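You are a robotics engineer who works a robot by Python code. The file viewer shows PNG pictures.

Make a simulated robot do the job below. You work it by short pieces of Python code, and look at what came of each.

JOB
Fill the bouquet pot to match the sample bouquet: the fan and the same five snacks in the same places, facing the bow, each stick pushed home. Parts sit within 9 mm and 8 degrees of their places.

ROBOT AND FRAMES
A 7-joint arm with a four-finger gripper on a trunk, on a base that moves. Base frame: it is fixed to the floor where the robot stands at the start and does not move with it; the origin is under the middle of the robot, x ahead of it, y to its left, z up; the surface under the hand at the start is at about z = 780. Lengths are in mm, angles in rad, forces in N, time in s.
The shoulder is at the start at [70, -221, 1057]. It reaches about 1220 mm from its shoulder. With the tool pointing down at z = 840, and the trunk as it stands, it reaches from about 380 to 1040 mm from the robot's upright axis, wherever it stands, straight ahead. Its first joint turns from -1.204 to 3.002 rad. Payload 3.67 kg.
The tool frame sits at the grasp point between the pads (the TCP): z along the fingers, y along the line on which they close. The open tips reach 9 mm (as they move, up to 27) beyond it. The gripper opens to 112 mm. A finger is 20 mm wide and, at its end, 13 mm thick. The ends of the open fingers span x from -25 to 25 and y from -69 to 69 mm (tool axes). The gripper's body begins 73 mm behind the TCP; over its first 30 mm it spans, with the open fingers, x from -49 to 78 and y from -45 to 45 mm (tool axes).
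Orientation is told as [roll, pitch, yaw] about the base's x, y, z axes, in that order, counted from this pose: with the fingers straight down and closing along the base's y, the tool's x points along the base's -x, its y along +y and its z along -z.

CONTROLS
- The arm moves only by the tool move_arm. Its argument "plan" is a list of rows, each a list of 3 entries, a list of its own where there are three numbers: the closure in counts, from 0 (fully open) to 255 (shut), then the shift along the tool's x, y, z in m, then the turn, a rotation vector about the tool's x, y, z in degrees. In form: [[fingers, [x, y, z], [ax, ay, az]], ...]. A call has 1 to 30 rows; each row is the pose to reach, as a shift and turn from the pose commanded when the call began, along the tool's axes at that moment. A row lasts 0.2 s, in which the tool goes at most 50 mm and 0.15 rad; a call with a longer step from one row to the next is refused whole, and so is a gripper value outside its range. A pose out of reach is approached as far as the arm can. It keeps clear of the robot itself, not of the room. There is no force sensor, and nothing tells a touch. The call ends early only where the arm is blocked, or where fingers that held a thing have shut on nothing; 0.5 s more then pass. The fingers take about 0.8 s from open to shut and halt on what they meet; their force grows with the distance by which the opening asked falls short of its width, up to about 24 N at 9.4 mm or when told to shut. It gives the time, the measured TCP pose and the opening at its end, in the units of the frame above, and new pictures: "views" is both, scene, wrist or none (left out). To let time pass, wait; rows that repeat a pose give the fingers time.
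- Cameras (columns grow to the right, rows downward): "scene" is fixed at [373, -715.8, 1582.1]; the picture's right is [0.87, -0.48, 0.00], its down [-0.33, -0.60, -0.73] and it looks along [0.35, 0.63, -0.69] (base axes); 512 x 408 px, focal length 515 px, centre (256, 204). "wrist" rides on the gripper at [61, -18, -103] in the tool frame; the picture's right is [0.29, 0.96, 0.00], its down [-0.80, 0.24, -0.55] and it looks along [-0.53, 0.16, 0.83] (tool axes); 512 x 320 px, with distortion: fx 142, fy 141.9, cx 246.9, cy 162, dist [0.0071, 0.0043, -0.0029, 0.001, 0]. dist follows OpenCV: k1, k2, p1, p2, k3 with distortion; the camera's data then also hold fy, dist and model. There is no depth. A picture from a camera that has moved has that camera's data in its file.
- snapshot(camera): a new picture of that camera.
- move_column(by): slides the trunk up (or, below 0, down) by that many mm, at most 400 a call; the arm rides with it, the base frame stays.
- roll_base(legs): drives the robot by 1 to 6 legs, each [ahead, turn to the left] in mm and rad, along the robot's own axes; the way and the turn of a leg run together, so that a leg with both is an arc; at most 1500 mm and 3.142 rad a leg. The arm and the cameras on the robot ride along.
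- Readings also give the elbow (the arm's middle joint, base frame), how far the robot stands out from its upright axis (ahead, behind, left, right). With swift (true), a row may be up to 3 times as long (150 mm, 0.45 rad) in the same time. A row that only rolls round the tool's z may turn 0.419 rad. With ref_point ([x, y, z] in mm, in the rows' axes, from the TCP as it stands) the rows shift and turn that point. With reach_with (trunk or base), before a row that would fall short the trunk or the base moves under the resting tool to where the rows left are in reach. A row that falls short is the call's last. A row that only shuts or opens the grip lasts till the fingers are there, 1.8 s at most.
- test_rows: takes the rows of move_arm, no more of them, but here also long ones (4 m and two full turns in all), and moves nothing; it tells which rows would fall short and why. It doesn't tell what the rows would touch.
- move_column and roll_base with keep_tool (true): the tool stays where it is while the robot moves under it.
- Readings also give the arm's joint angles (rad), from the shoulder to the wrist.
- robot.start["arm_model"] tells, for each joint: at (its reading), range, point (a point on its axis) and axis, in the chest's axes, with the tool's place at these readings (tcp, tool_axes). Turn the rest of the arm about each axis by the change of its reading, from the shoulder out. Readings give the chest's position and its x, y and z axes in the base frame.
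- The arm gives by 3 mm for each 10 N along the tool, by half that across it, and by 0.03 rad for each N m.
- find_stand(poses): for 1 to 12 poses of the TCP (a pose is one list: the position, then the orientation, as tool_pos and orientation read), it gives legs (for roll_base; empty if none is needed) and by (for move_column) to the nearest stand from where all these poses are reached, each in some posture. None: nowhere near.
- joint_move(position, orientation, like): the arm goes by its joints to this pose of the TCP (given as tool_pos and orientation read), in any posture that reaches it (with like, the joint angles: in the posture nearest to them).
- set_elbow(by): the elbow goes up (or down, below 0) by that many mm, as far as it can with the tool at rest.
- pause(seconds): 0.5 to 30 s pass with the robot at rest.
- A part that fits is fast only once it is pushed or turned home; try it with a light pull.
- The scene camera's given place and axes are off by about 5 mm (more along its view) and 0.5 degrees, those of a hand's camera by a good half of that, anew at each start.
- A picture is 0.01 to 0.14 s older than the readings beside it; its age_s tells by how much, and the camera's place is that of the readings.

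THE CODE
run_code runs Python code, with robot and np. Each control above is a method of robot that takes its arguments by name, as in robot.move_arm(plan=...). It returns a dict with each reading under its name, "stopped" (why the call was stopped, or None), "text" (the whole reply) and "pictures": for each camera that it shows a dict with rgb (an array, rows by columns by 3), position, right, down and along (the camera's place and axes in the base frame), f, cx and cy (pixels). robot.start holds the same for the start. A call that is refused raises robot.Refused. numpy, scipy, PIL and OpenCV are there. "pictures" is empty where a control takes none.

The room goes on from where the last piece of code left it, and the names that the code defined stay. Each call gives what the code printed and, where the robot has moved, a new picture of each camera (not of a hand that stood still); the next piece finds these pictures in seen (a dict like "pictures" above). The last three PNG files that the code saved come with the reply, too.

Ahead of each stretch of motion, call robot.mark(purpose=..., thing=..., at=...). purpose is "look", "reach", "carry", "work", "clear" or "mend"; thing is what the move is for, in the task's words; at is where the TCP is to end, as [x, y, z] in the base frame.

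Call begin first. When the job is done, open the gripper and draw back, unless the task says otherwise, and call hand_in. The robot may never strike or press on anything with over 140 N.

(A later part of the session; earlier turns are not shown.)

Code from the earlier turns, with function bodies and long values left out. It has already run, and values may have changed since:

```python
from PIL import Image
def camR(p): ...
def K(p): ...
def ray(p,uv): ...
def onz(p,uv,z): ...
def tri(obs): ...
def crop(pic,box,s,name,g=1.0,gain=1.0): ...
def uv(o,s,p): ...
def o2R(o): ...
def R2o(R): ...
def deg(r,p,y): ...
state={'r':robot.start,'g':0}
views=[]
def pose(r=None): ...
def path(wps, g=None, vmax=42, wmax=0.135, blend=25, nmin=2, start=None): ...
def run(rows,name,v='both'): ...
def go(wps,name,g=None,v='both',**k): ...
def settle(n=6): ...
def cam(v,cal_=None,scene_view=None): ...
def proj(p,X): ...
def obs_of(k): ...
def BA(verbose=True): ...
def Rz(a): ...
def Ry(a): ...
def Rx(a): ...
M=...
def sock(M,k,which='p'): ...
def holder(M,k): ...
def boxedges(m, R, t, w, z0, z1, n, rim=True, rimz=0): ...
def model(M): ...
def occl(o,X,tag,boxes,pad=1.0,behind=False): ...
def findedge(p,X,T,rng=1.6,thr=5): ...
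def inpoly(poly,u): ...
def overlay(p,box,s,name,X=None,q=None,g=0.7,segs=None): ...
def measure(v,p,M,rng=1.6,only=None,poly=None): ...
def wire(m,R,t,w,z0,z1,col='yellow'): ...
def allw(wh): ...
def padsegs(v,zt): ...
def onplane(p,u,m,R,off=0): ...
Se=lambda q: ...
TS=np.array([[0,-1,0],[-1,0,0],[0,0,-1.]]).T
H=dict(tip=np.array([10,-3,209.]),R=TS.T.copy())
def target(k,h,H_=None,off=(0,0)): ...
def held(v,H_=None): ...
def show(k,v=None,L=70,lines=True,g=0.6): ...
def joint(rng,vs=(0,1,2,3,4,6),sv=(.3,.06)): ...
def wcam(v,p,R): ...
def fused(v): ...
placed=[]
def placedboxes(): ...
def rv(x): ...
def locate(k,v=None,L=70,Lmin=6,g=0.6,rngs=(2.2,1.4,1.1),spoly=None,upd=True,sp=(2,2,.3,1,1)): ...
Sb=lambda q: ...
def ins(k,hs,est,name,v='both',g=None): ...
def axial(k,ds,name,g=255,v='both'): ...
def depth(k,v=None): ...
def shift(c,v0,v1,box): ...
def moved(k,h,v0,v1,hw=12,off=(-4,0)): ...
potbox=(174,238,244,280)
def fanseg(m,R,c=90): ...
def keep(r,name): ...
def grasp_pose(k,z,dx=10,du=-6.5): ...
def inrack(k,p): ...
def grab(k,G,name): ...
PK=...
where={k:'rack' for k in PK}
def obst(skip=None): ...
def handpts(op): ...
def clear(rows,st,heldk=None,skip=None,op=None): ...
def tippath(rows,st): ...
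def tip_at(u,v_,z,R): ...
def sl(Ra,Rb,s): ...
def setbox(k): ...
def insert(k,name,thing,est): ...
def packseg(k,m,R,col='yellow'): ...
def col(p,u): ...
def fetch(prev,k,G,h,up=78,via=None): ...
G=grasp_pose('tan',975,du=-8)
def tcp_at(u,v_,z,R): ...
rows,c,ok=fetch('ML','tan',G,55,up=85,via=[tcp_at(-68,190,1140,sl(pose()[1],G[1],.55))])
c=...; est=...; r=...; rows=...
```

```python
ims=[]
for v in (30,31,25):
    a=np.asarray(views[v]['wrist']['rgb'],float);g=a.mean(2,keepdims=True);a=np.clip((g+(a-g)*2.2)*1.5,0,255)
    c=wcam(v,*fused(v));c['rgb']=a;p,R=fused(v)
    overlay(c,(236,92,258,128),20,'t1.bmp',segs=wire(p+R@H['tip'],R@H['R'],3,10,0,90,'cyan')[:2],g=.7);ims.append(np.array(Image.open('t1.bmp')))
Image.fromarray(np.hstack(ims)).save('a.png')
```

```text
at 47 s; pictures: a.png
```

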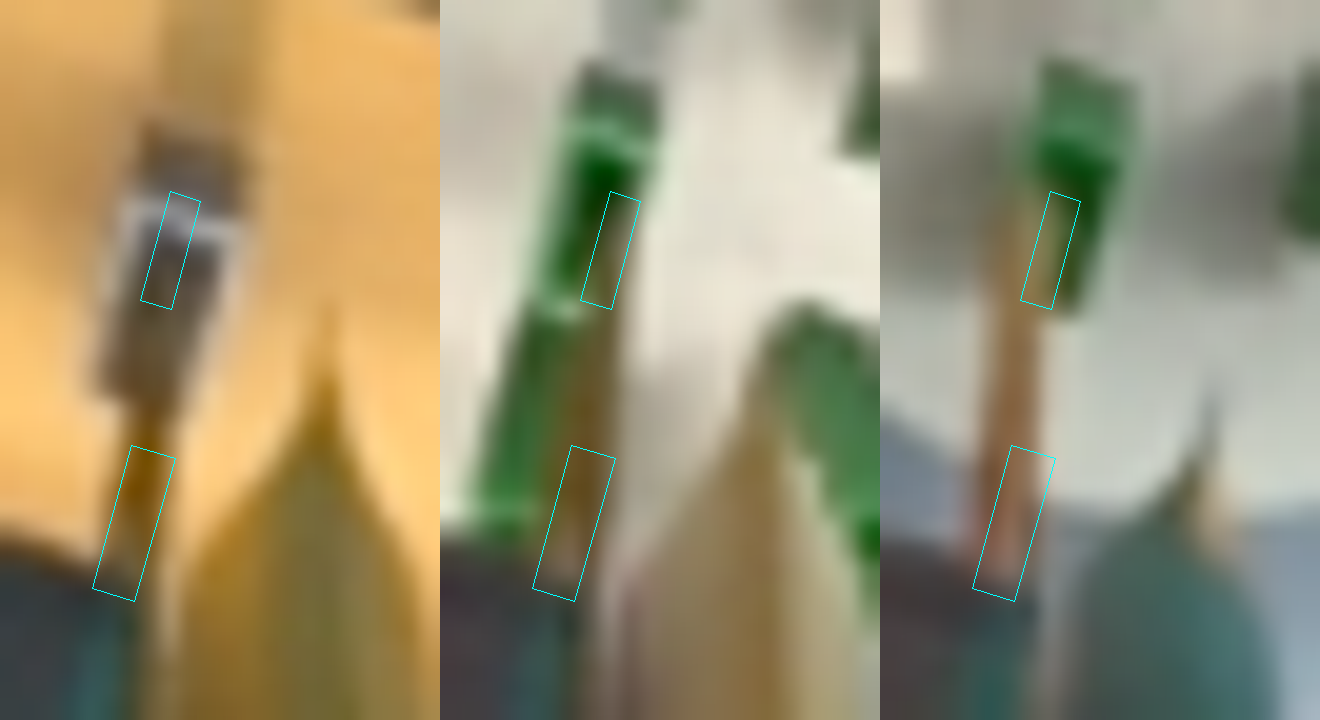

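```python
H['tip'][1]-=0.3
def insert(k,name,thing,est,push=(-7,-14,-19,-22,-24)):
    v0=len(views)-1
    r=ins(k,[8,3,-2,-8,-15],est,name+'in');d=depth(k);print('  depth',d,r['chest axes'][0],'pot',shift('scene',v0,len(views)-1,potbox))
    if d[2]>-11.5 or r['stopped']: print('NOT IN');return False
    robot.mark(purpose="work",thing=thing,at=target(k,-32)[0].tolist())
    r=axial(k,list(push),name+'push');v=len(views)-1
    print('  depth',depth(k),r['chest axes'][0],'pot',shift('scene',v0,v,potbox),'in hand',shift('wrist',v0,v,(245,122,256,145)))
    return True
ok=insert('MC','tan','tan snack',est,push=(-7,-14,-19,-23,-26,-28))
est=locate('MC',L=95,Lmin=38,upd=False)
```

```text
tanin 32 rows 5 t 48.3 [626.9, -71.9, 1077.3] [ -1.203   0.115 103.247] open 17.4 stopped None q [2.716, 0.339, 0.623, 1.957, -0.599, -1.065, -0.991]
  depth [  0.088   0.647 -14.   ] [1.0, 0.0, 0.0] pot [-0.026 -0.   ]
tanpush 33 rows 6 t 49.9 [624.8, -73.5, 1058.5] [ -1.604   0.401 102.961] open 17.4 stopped None q [2.704, 0.326, 0.609, 1.977, -0.614, -1.023, -0.977]
  depth [  0.117  -0.951 -32.415] [1.0, 0.0, 0.0012] pot [-0.021 -0.001] in hand [0.614 0.55 ]
x [-0.576  0.522  0.124  0.041  0.02   0.041 -1.135 -1.469  0.001 -1.101  1.029] n 95 [20, 26] cost 20.8 tip in hand [ 11.188  -4.174 177.696]
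tip in socket frame [ -2.302  -2.219 -32.224] tilt [-1.051  0.567 -0.125]
at 50 s; pictures: scene, wrist, a.png, b.png
```

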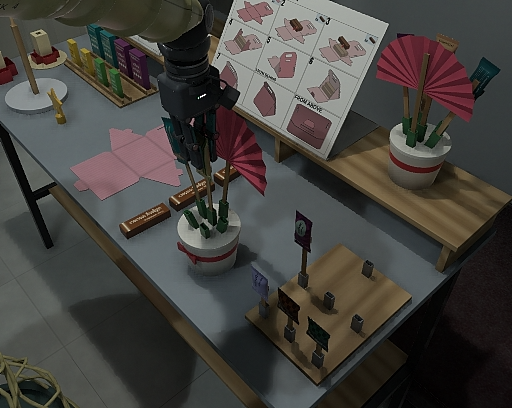

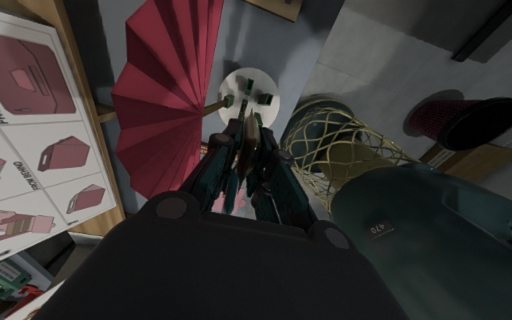

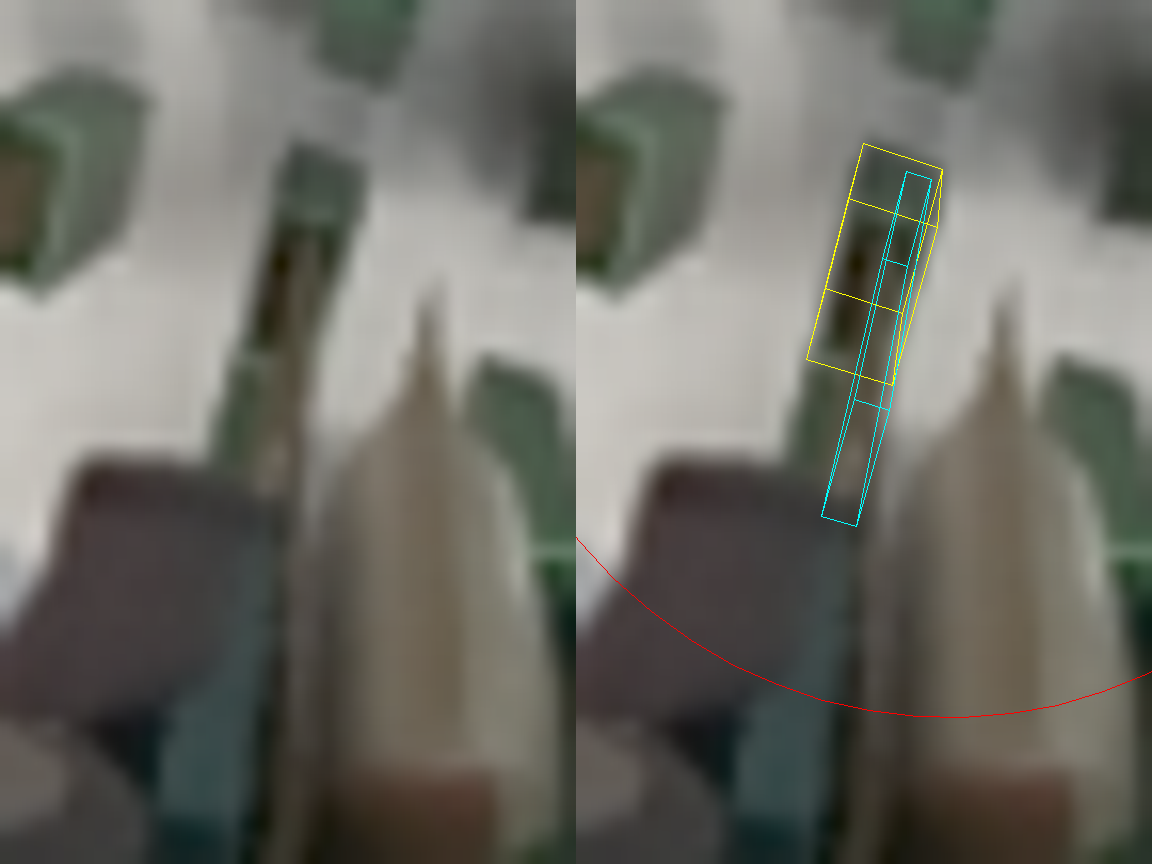

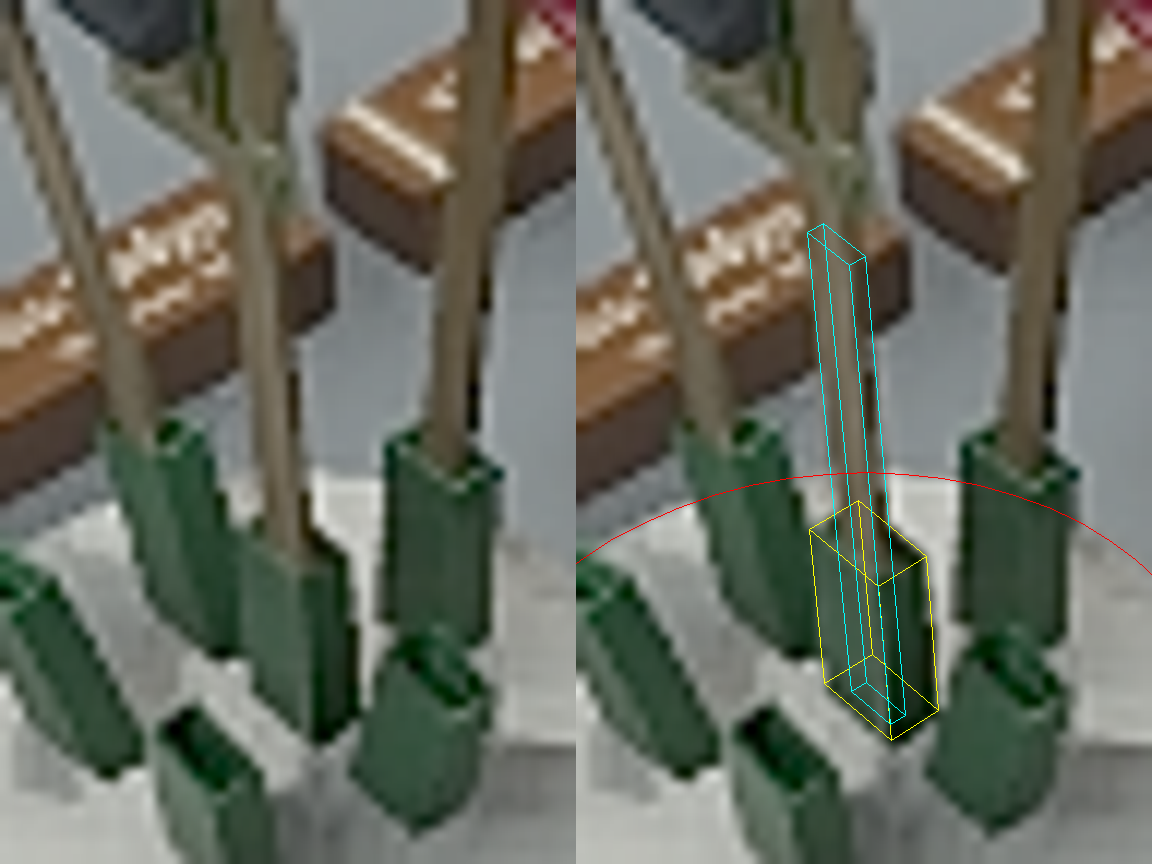

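```python
robot.mark(purpose="clear",thing="tan snack",at=(pose()[0]+sock(M,'MC')[1][:,2]*75).tolist())
v0=len(views)-1
r=axial('MC',[6,8],'tanopen',g=[255,166]);v=len(views)-1
print(moved('MC',85,v0,v,hw=5),depth('MC'),r['chest axes'][0])
where['tan']='MC';placed.append(('MC',(82,175,22)))
def cmp(k,s,v0,v,box=(150,90,230,225)):
    m,R=sock(M,s)
    overlay(cam('S',None,v0),box,7,'t1.bmp',segs=packseg(k,m,R));overlay(cam('S',None,v),box,7,'t2.bmp',segs=packseg(k,m,R))
    Image.fromarray(np.hstack([np.array(Image.open('t1.bmp')),np.array(Image.open('t2.bmp'))])).save('a.png')
    overlay(wcam(v0,*fused(v0)),(205,70,295,210),7,'t1.bmp',segs=packseg(k,m,R),g=.5);overlay(wcam(v,*fused(v)),(205,70,295,210),7,'t2.bmp',segs=packseg(k,m,R),g=.5)
    Image.fromarray(np.hstack([np.array(Image.open('t1.bmp')),np.array(Image.open('t2.bmp'))])).save('b.png')
cmp('tan','MC',v0,v)
```

```text
tanopen 34 rows 2 t 50.9 [625.9, -71.1, 1057.2] [ -1.089   0.057 103.19 ] open 39.4 stopped None q [2.7, 0.33, 0.611, 1.976, -0.611, -1.025, -0.981]
(-0.88, array([-1.023,  0.481])) [ -0.66    1.117 -34.317] [1.0, 0.0, -0.0003]
at 51 s; pictures: scene, wrist, a.png, b.png
```

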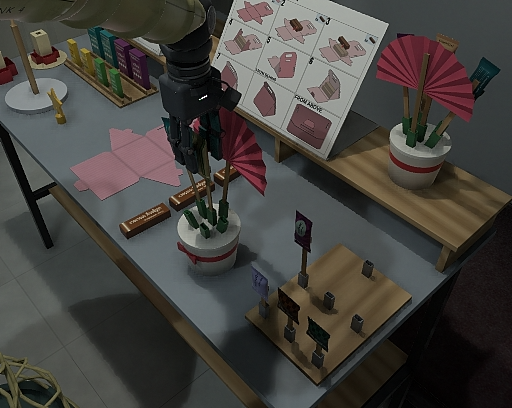

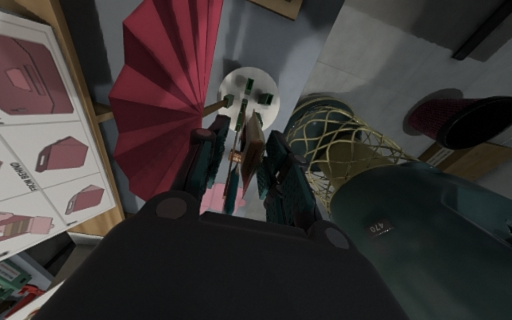

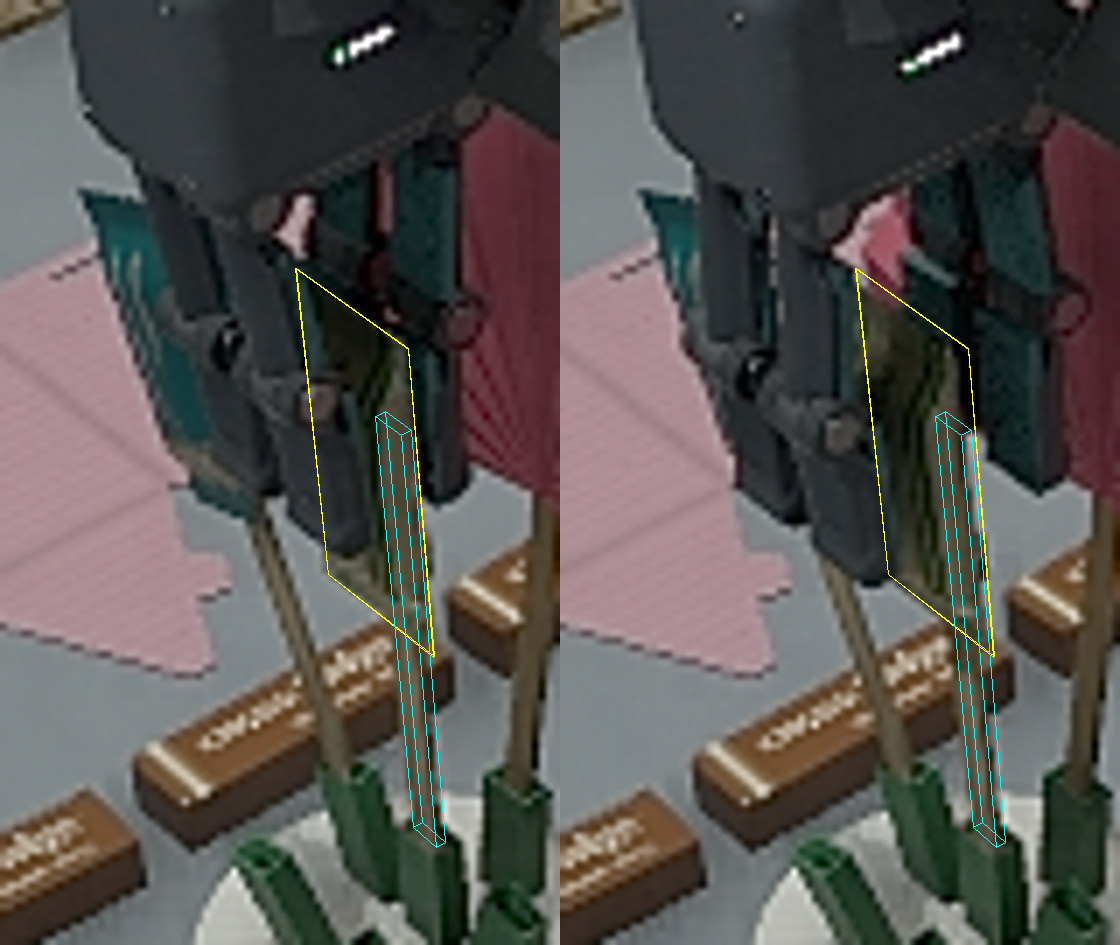

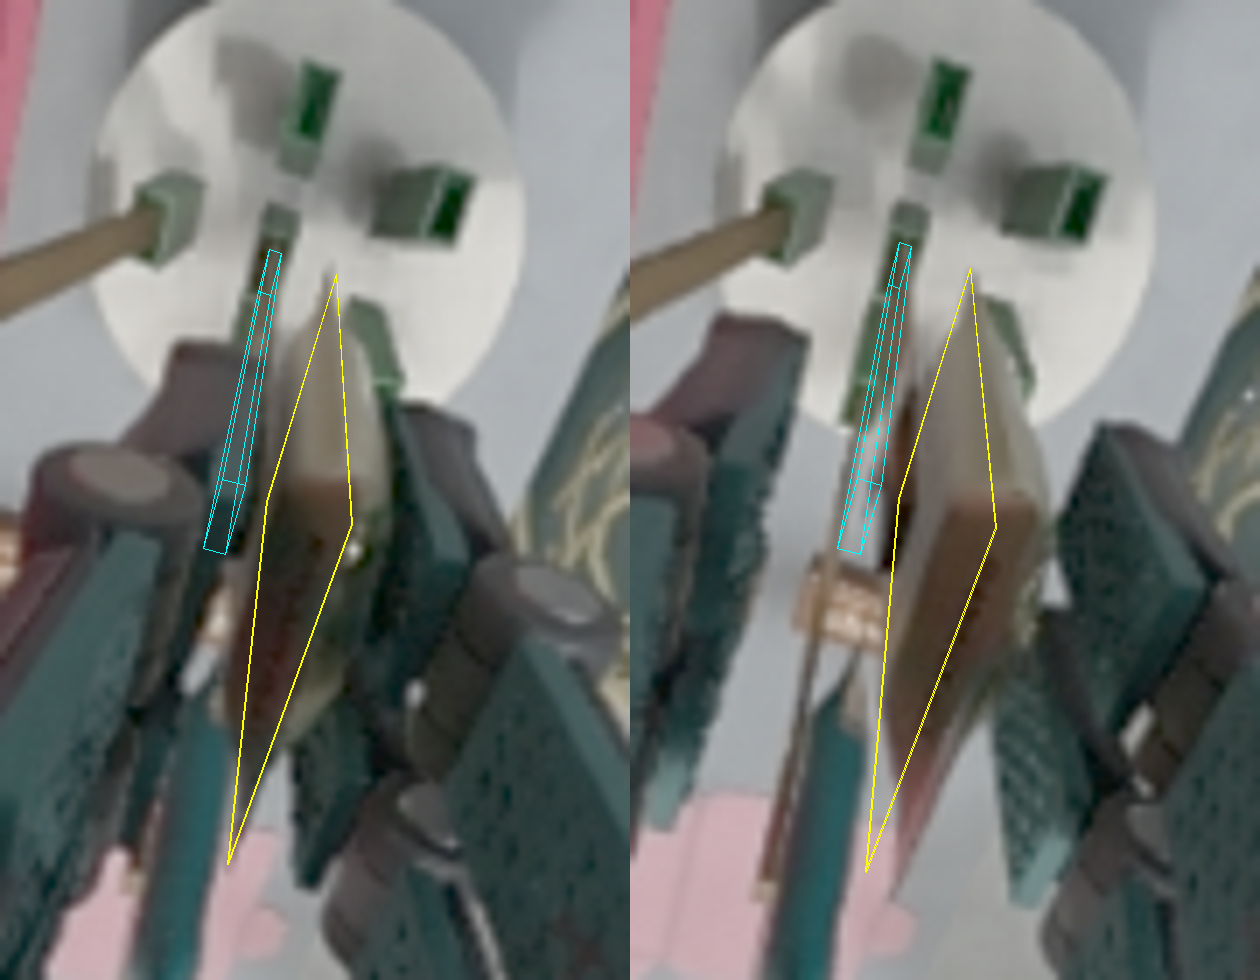

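```python
G=grasp_pose('purple',967,du=-8)
rows,c,ok=fetch('MC','purple',G,50,up=78,via=[tcp_at(-68,140,1118,G[1])])
if ok and c>5:
    robot.mark(purpose="reach",thing="purple snack",at=G[0].tolist())
    r=run(rows,'purplepre');print(inrack('purple',fused(len(views)-1)[0]))
    crop(views[-1]['wrist'],(170,40,330,220),6,'a.png',0.55)
```

```text
clearance [('fan', (2.3, 5)), ('tan', (6.2, 1)), ('purple', (8.2, 9)), ('teal', (20.0, 0))]
every row is in reach
at 51 s; pictures: scene, wrist
```

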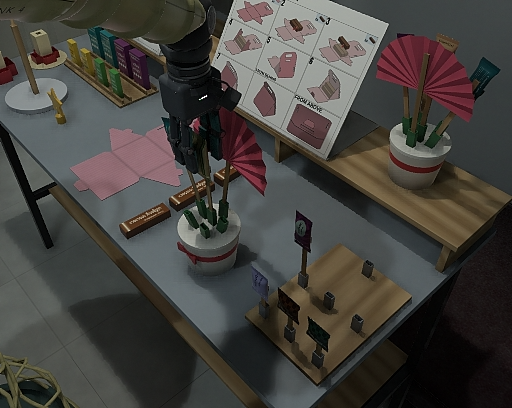

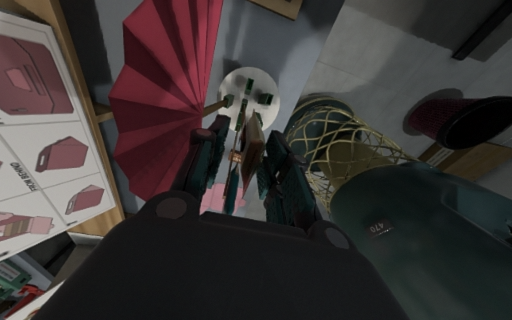

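```python
rows,c,ok=fetch('MC','purple',G,50,up=78,via=[tcp_at(-62,112,1112,G[1])])
if ok and c>5:
    robot.mark(purpose="reach",thing="purple snack",at=G[0].tolist())
    r=run(rows,'purplepre');print(inrack('purple',fused(len(views)-1)[0]))
    crop(views[-1]['wrist'],(170,40,330,220),6,'a.png',0.55)
```

```text
clearance [('tan', (6.2, 1)), ('fan', (7.5, 5)), ('purple', (8.2, 9)), ('teal', (20.0, 0))]
every row is in reach
purplepre 35 rows 10 t 53.5 [738.0, -223.7, 1016.7] [ -0.057   0.057 103.132] open 42.0 stopped None q [2.555, 0.482, 0.482, 1.766, -0.737, -1.105, -1.215]
[  -6.251   11.115 1017.143]
at 54 s; pictures: scene, wrist, a.png
```

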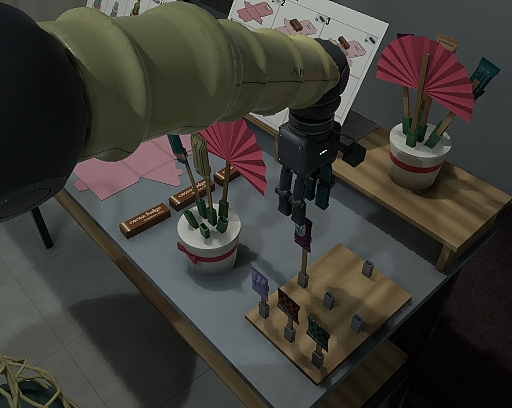

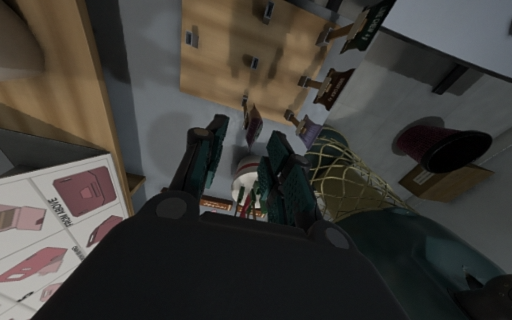

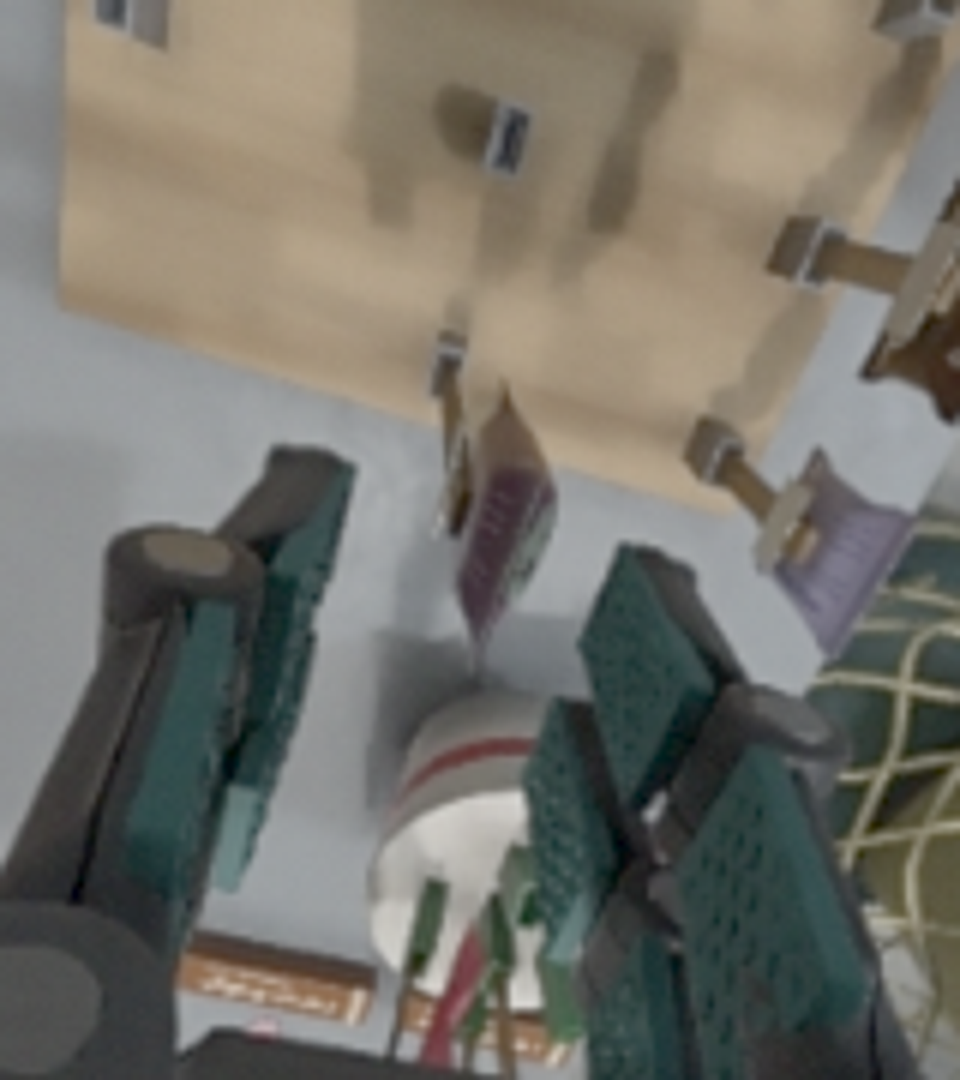

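```python
def grab(k,G,name):
    st=fused(len(views)-1)
    rows=path([G],vmax=26,start=st);rows[-1][0]=state['g']+15
    rows.append([255]+rows[-1][1:])
    r=run(rows,name);settle(3);p,R=fused(len(views)-1);m,Rh=holder(M,k)
    tip=R.T@(m-32*Rh[:,2]-p);print('at',inrack(k,p),'tip in hand',tip)
    y0=-(r['opening']+1)/2+1.3;y=0.7*tip[1]+0.3*y0
    H['tip']=np.array([tip[0],y,tip[2]]);H['R']=rv([-np.degrees((y-y0)/tip[2]),0,0])@TS.T
    return r
r=grab('purple',grasp_pose('purple',967,du=-7.5),'purplegrip')
if 13<r['opening']<22:
    setbox('purple');st=fused(len(views)-1);p,R=st;T=target('MR',15)
    rows=path([(p+[0,0,62],R),tip_at(-60,115,925,sl(R,T[1],.7)),tip_at(-72,190,950,T[1]),T],blend=25,vmax=34,start=st)
    tippath(rows,st);c=clear(rows,st,'purple',op=18);tr=robot.test_rows(plan=rows)['text'];print(tr)
    if c>8 and 'every row' in tr:
        robot.mark(purpose="carry",thing="purple snack",at=target('MR',-32)[0].tolist())
        r=run(rows,'purpleover');settle(4);where['purple']=None
        est=locate('MR',L=90);print(r['chest axes'][0])
```

```text
purplegrip 36 rows 4 t 55.3 [738.0, -226.8, 967.8] [  0.172  -0.229 102.789] open 18.4 stopped None q [2.51, 0.476, 0.456, 1.794, -0.759, -1.03, -1.196]
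at [ -7.724   9.008 968.025] tip in hand [  9.71   -8.417 173.83 ]
   tip [ -0.  65. 809.]
   tip [ -1.  65. 840.]
   tip [-10.  73. 866.]
   tip [-29.  90. 889.]
   tip [-49. 107. 912.]
   tip [-62. 132. 930.]
   tip [-68. 166. 942.]
   tip [-72. 194. 941.]
   tip [-72. 200. 927.]
clearance [('fan', (21.7, 0)), ('tan', (27.7, 8)), ('tan stick', (30.2, 8)), ('lav', (54.0, 5))]
every row is in reach
purpleover 37 rows 9 t 57.6 [644.0, -160.7, 1096.6] [  0.229 -16.501 103.476] open 18.4 stopped None q [2.679, 0.613, 0.597, 1.901, -0.511, -1.138, -1.196]
x [ 0.263  0.08   0.054 -0.004 -0.06   0.011 -0.499  0.306  0.     0.54   0.212] n 55 [28, 28] cost 13.5 tip in hand [  9.854  -9.745 173.706]
tip in socket frame [-2.905 -0.188 16.005] tilt [-0.37  -0.326  0.325]
[1.0, -0.0002, 0.0]
at 58 s; pictures: scene, wrist, a.png, b.png
```

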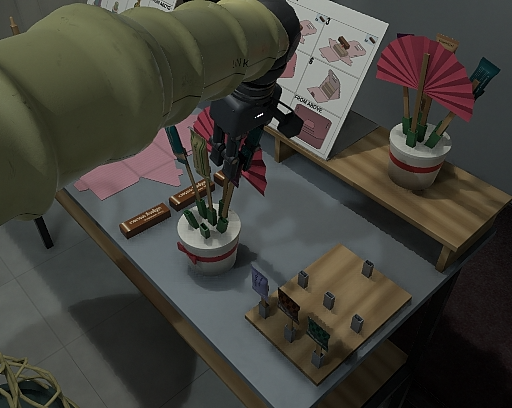

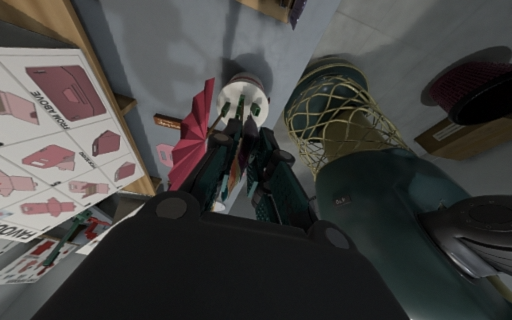

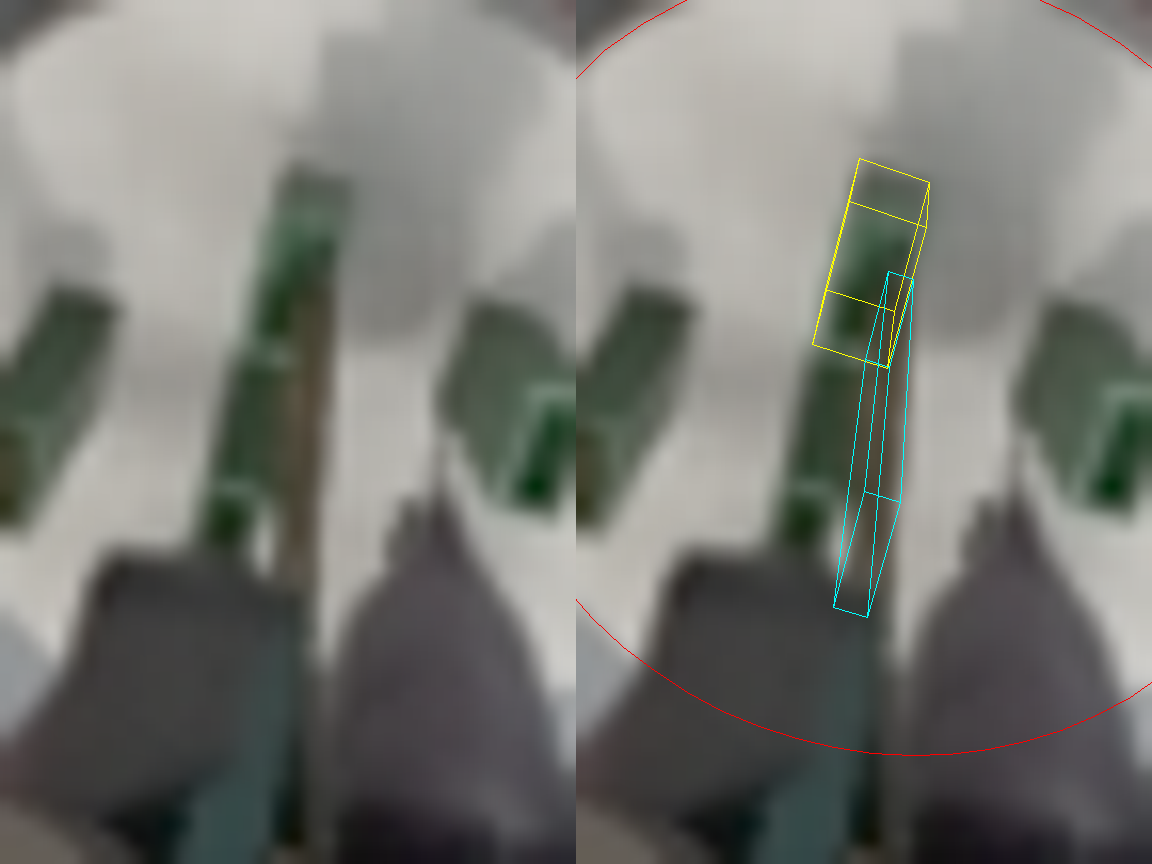

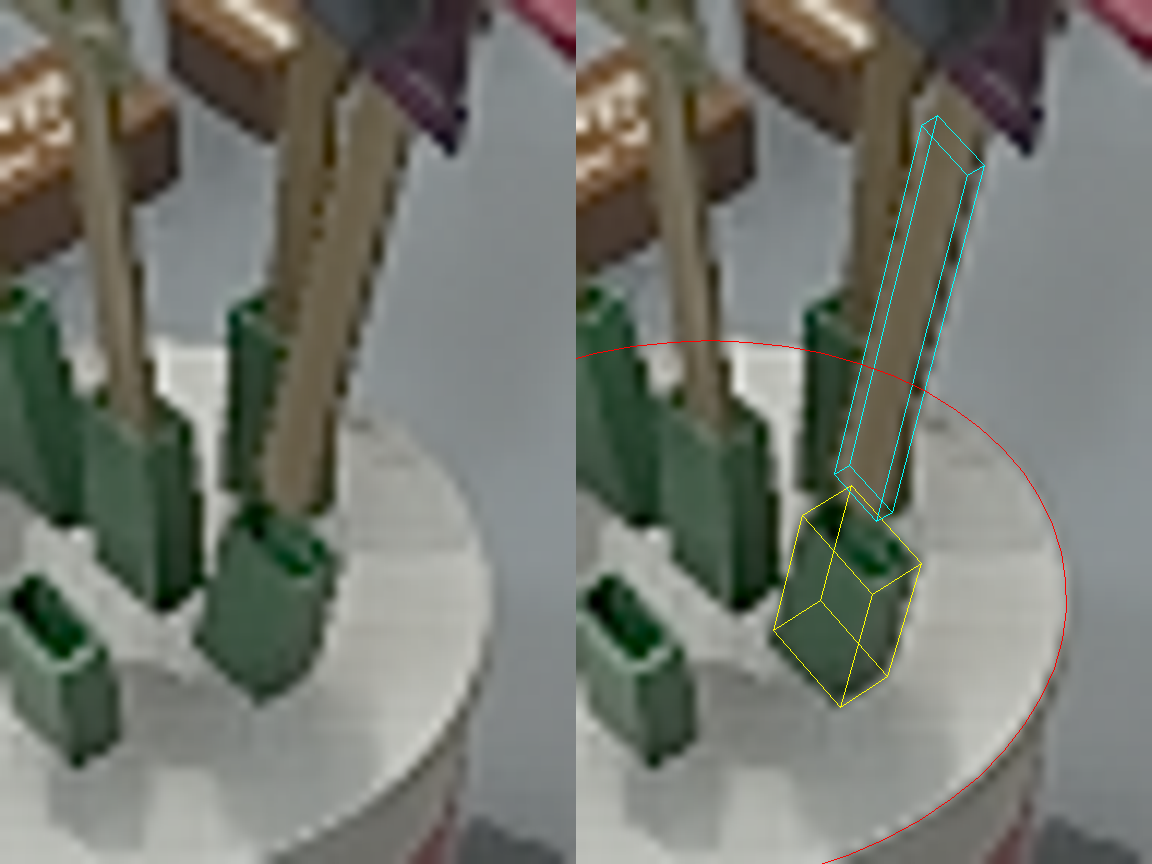

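```python
def release(k,s,thing,g=166):
    v0=len(views)-1
    robot.mark(purpose="clear",thing=thing,at=(pose()[0]+sock(M,s)[1][:,2]*70).tolist())
    r=axial(s,[4],k+'open',g=[g]);v=len(views)-1
    where[k]=s;z0,z1,hw,t=PK[k];placed.append((s,(z0-826,z1-826,hw+1)));cmp(k,s,v0,v,(175,125,255,260) if s[-1]=='R' else (145,115,225,250))
ok=insert('MR','purple','purple snack',est)
if ok and depth('MR')[2]<-30.5: release('purple','MR','purple snack')
```

```text
purplein 38 rows 5 t 59.0 [647.9, -152.4, 1066.4] [  0.516 -16.902 102.961] open 18.4 stopped None q [2.644, 0.604, 0.588, 1.92, -0.52, -1.084, -1.19]
  depth [  1.561  -1.259 -14.646] [1.0, 0.0, -0.0001] pot [-0.009 -0.008]
purplepush 39 rows 5 t 60.3 [646.0, -148.9, 1050.2] [ -0.057 -16.329 103.018] open 18.4 stopped None q [2.632, 0.592, 0.579, 1.941, -0.536, -1.04, -1.18]
  depth [  2.805  -2.553 -31.855] [1.0, -0.0004, 0.001] pot [-0.007 -0.012] in hand [ 0.078 -0.271]
purpleopen 40 rows 1 t 61.1 [647.2, -146.2, 1047.1] [  0.344 -16.73  102.903] open 39.4 stopped None q [2.627, 0.593, 0.581, 1.941, -0.532, -1.04, -1.182]
at 61 s; pictures: scene, wrist, a.png, b.png
```

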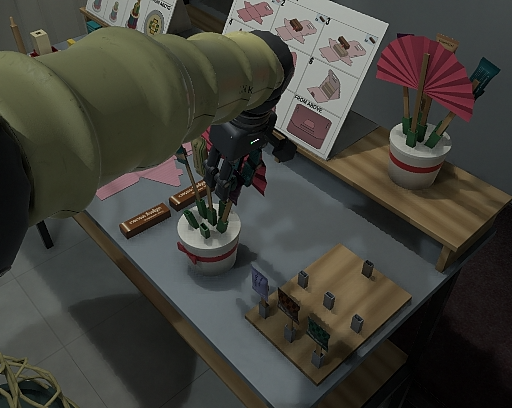

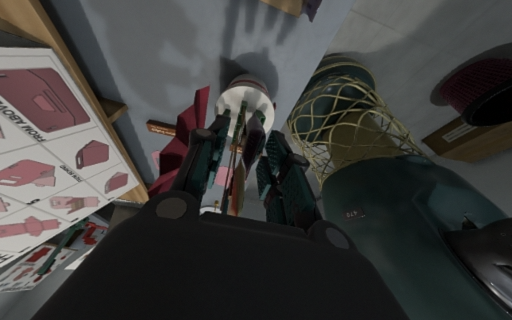

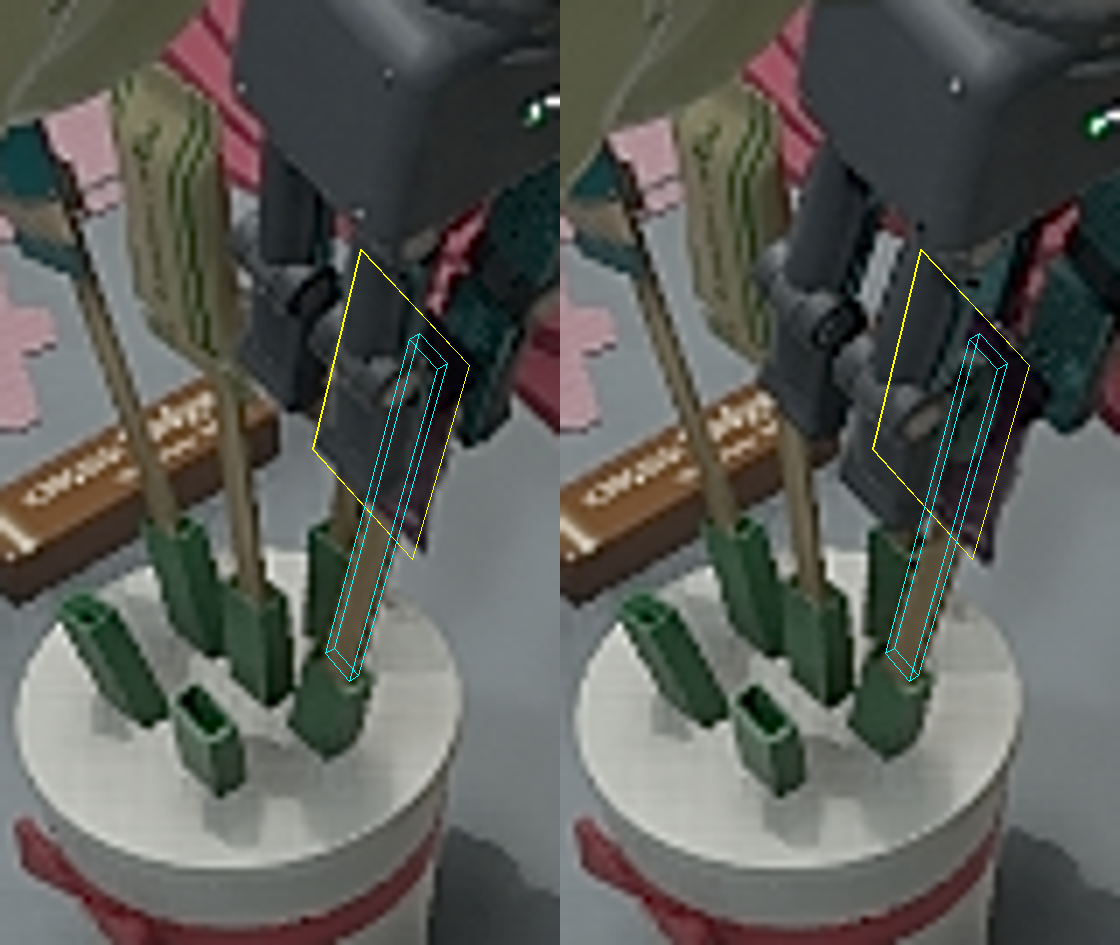

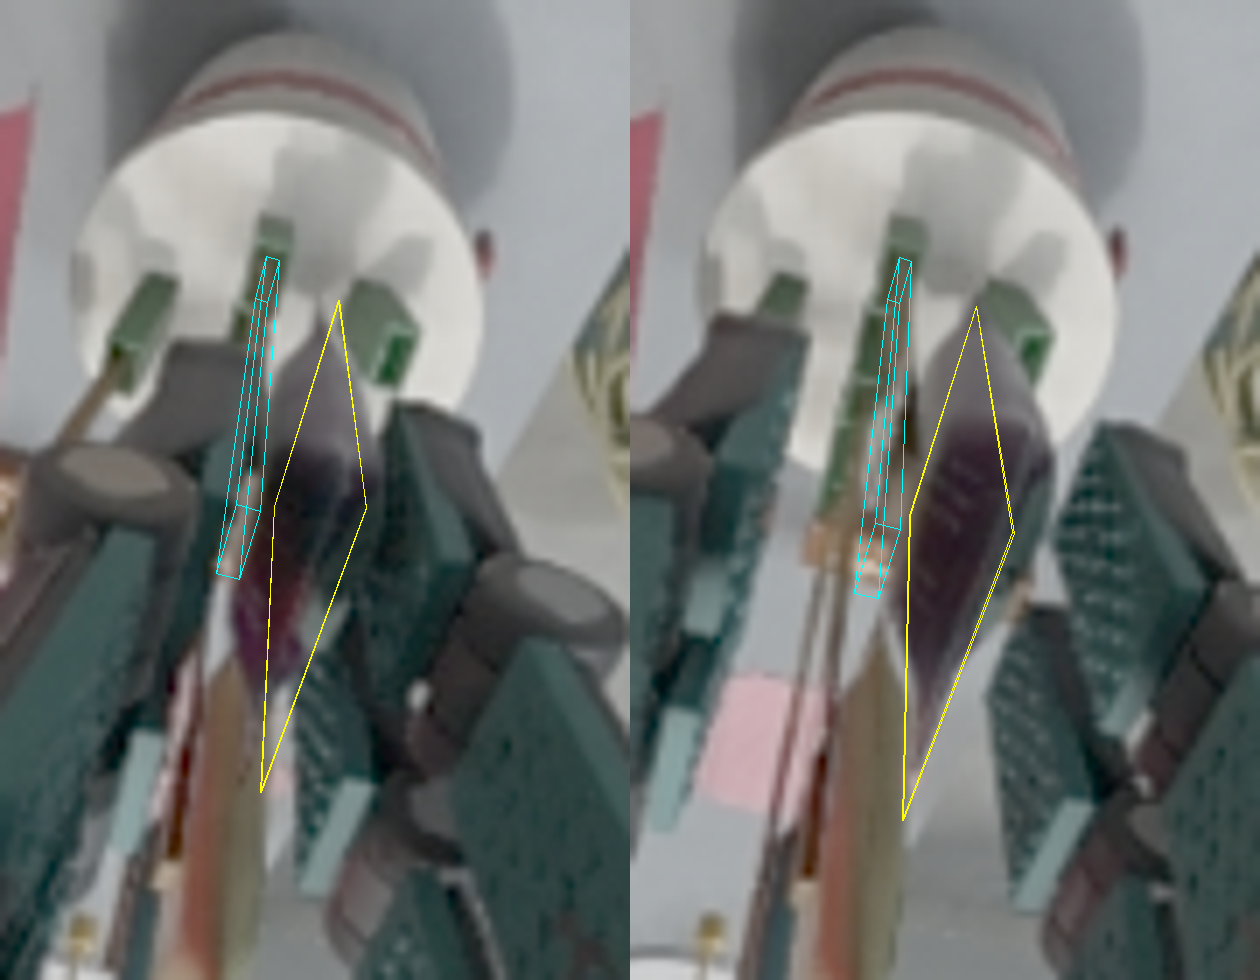

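```python
p,R=fused(35);overlay(cam('S',None,35),(260,100,380,240),8,'b.png',X=p+handpts(42)@R.T,g=.55)
Hs=dict(H)
for k,s in(('green','FL'),('lav','FR')):
    H['tip']=np.array([14,-7.5,115.]);H['R']=TS.T.copy()
    st=target(s,15)
    for g in(255,185):
        print(k,g,end=' ');clear(path([target(s,-35)],g=g,start=st),st,k,op=17)
H.update(Hs)
G=grasp_pose('green',909,dx=14,du=-7.5)
rows,c,ok=fetch('MR','green',G,42,up=70)
print(robot.test_rows(plan=path([G]))['text'])
```

```text
green 255 clearance [('tan', (10.4, 2)), ('teal', (12.0, 2)), ('teal stick', (31.4, 2)), ('tan stick', (36.9, 2))]
green 185 clearance [('teal', (7.2, 2)), ('tan', (10.4, 2)), ('teal stick', (24.6, 2)), ('tan stick', (33.1, 2))]
lav 255 clearance [('tan', (10.1, 2)), ('purple', (11.1, 2)), ('tan stick', (30.8, 2)), ('purple stick', (31.4, 2))]
lav 185 clearance [('tan', (5.5, 2)), ('purple', (6.3, 2)), ('tan stick', (24.1, 2)), ('purple stick', (24.6, 2))]
clearance [('purple', (3.7, 0)), ('fan', (7.5, 0)), ('brown', (11.0, 9)), ('green', (12.2, 9))]
every row is in reach
every row is in reach
at 61 s; pictures: scene, wrist, b.png
```

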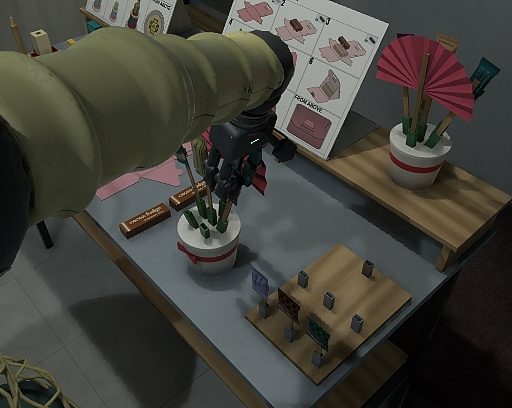

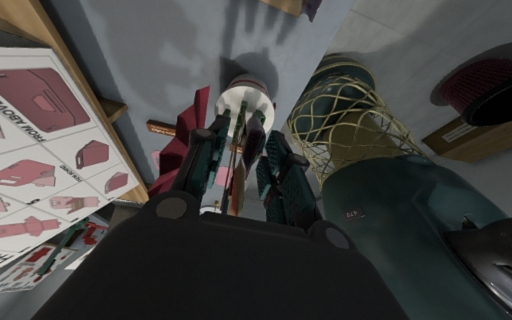

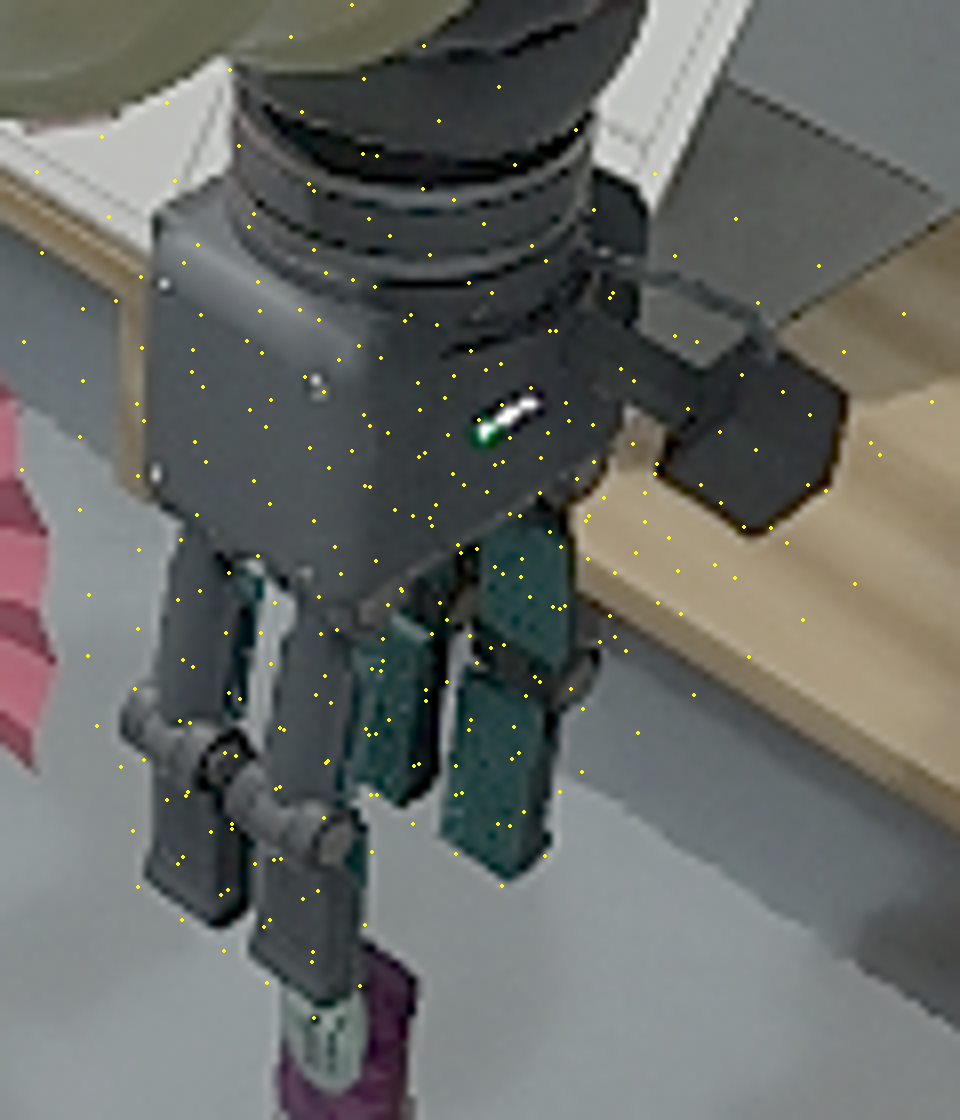

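```python
st=fused(len(views)-1);p,R=st;Rs=sock(M,'MR')[1]
rows=path([(p+Rs[:,2]*68-Rs[:,0]*4,R),(G[0]+[0,0,105],G[1]),(G[0]+[0,0,42],G[1])],g=lambda s:166-6*min(1,2*s),blend=28,start=st)
clear(rows,st)
robot.mark(purpose="reach",thing="green snack",at=G[0].tolist())
r=run(rows,'greenpre');v=len(views)-1;print(inrack('green',fused(v)[0]))
m,R=holder(M,'green');overlay(wcam(v,*fused(v)),(170,40,330,220),6,'a.png',segs=packseg('green',m-R[:,0]*.5,R@Ry(-1.8)),g=.55)
```

```text
clearance [('purple', (4.2, 0)), ('fan', (7.8, 0)), ('brown', (11.0, 9)), ('green', (12.2, 9))]
greenpre 41 rows 10 t 63.4 [665.5, -373.1, 950.2] [  0.172  -0.229 103.018] open 42.6 stopped None q [2.667, 0.735, 0.281, 1.943, -0.93, -1.056, -1.276]
[-11.301  12.942 949.999]
at 63 s; pictures: scene, wrist, a.png
```

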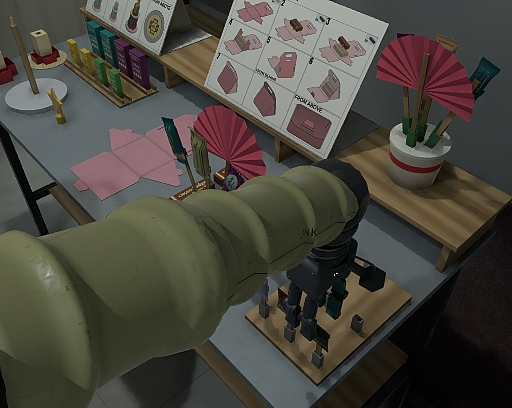

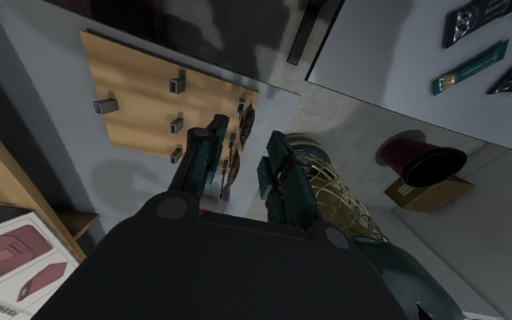

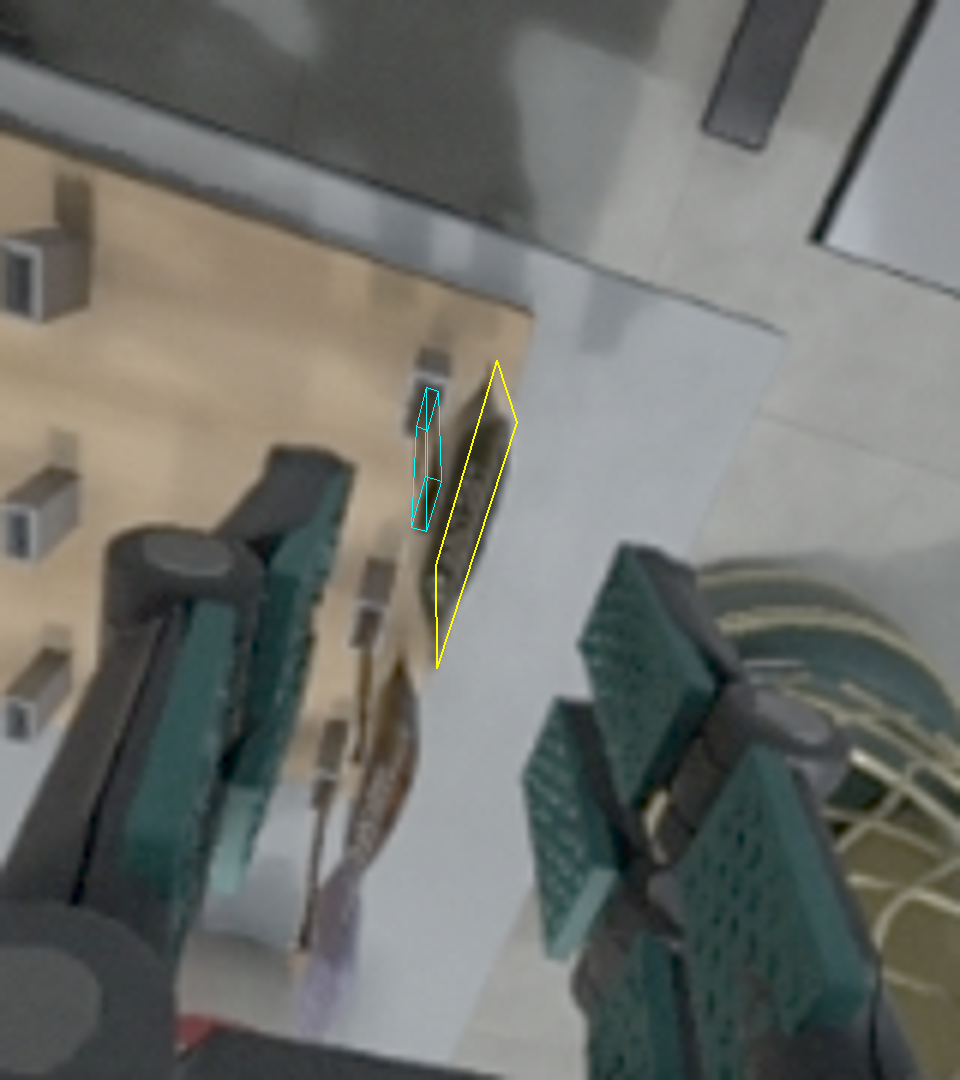

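```python
PK['green']=(869,917,23,11);PK['brown']=(869,920,23,11)
r=grab('green',grasp_pose('green',909,dx=10,du=-5.5),'greengrip');v=len(views)-1
p,R=fused(v);overlay(wcam(v,p,R),(200,60,300,210),7,'a.png',segs=wire(p+R@H['tip'],R@H['R'],3,10,0,70,'cyan'),g=.55)
```

```text
greengrip 42 rows 4 t 64.9 [673.6, -373.3, 908.0] [ -0.057   0.057 103.018] open 14.8 stopped None q [2.602, 0.719, 0.267, 1.944, -0.965, -0.979, -1.258]
at [ -3.684  10.271 907.962] tip in hand [ 10.098  -3.668 113.854]
at 65 s; pictures: scene, wrist, a.png
```

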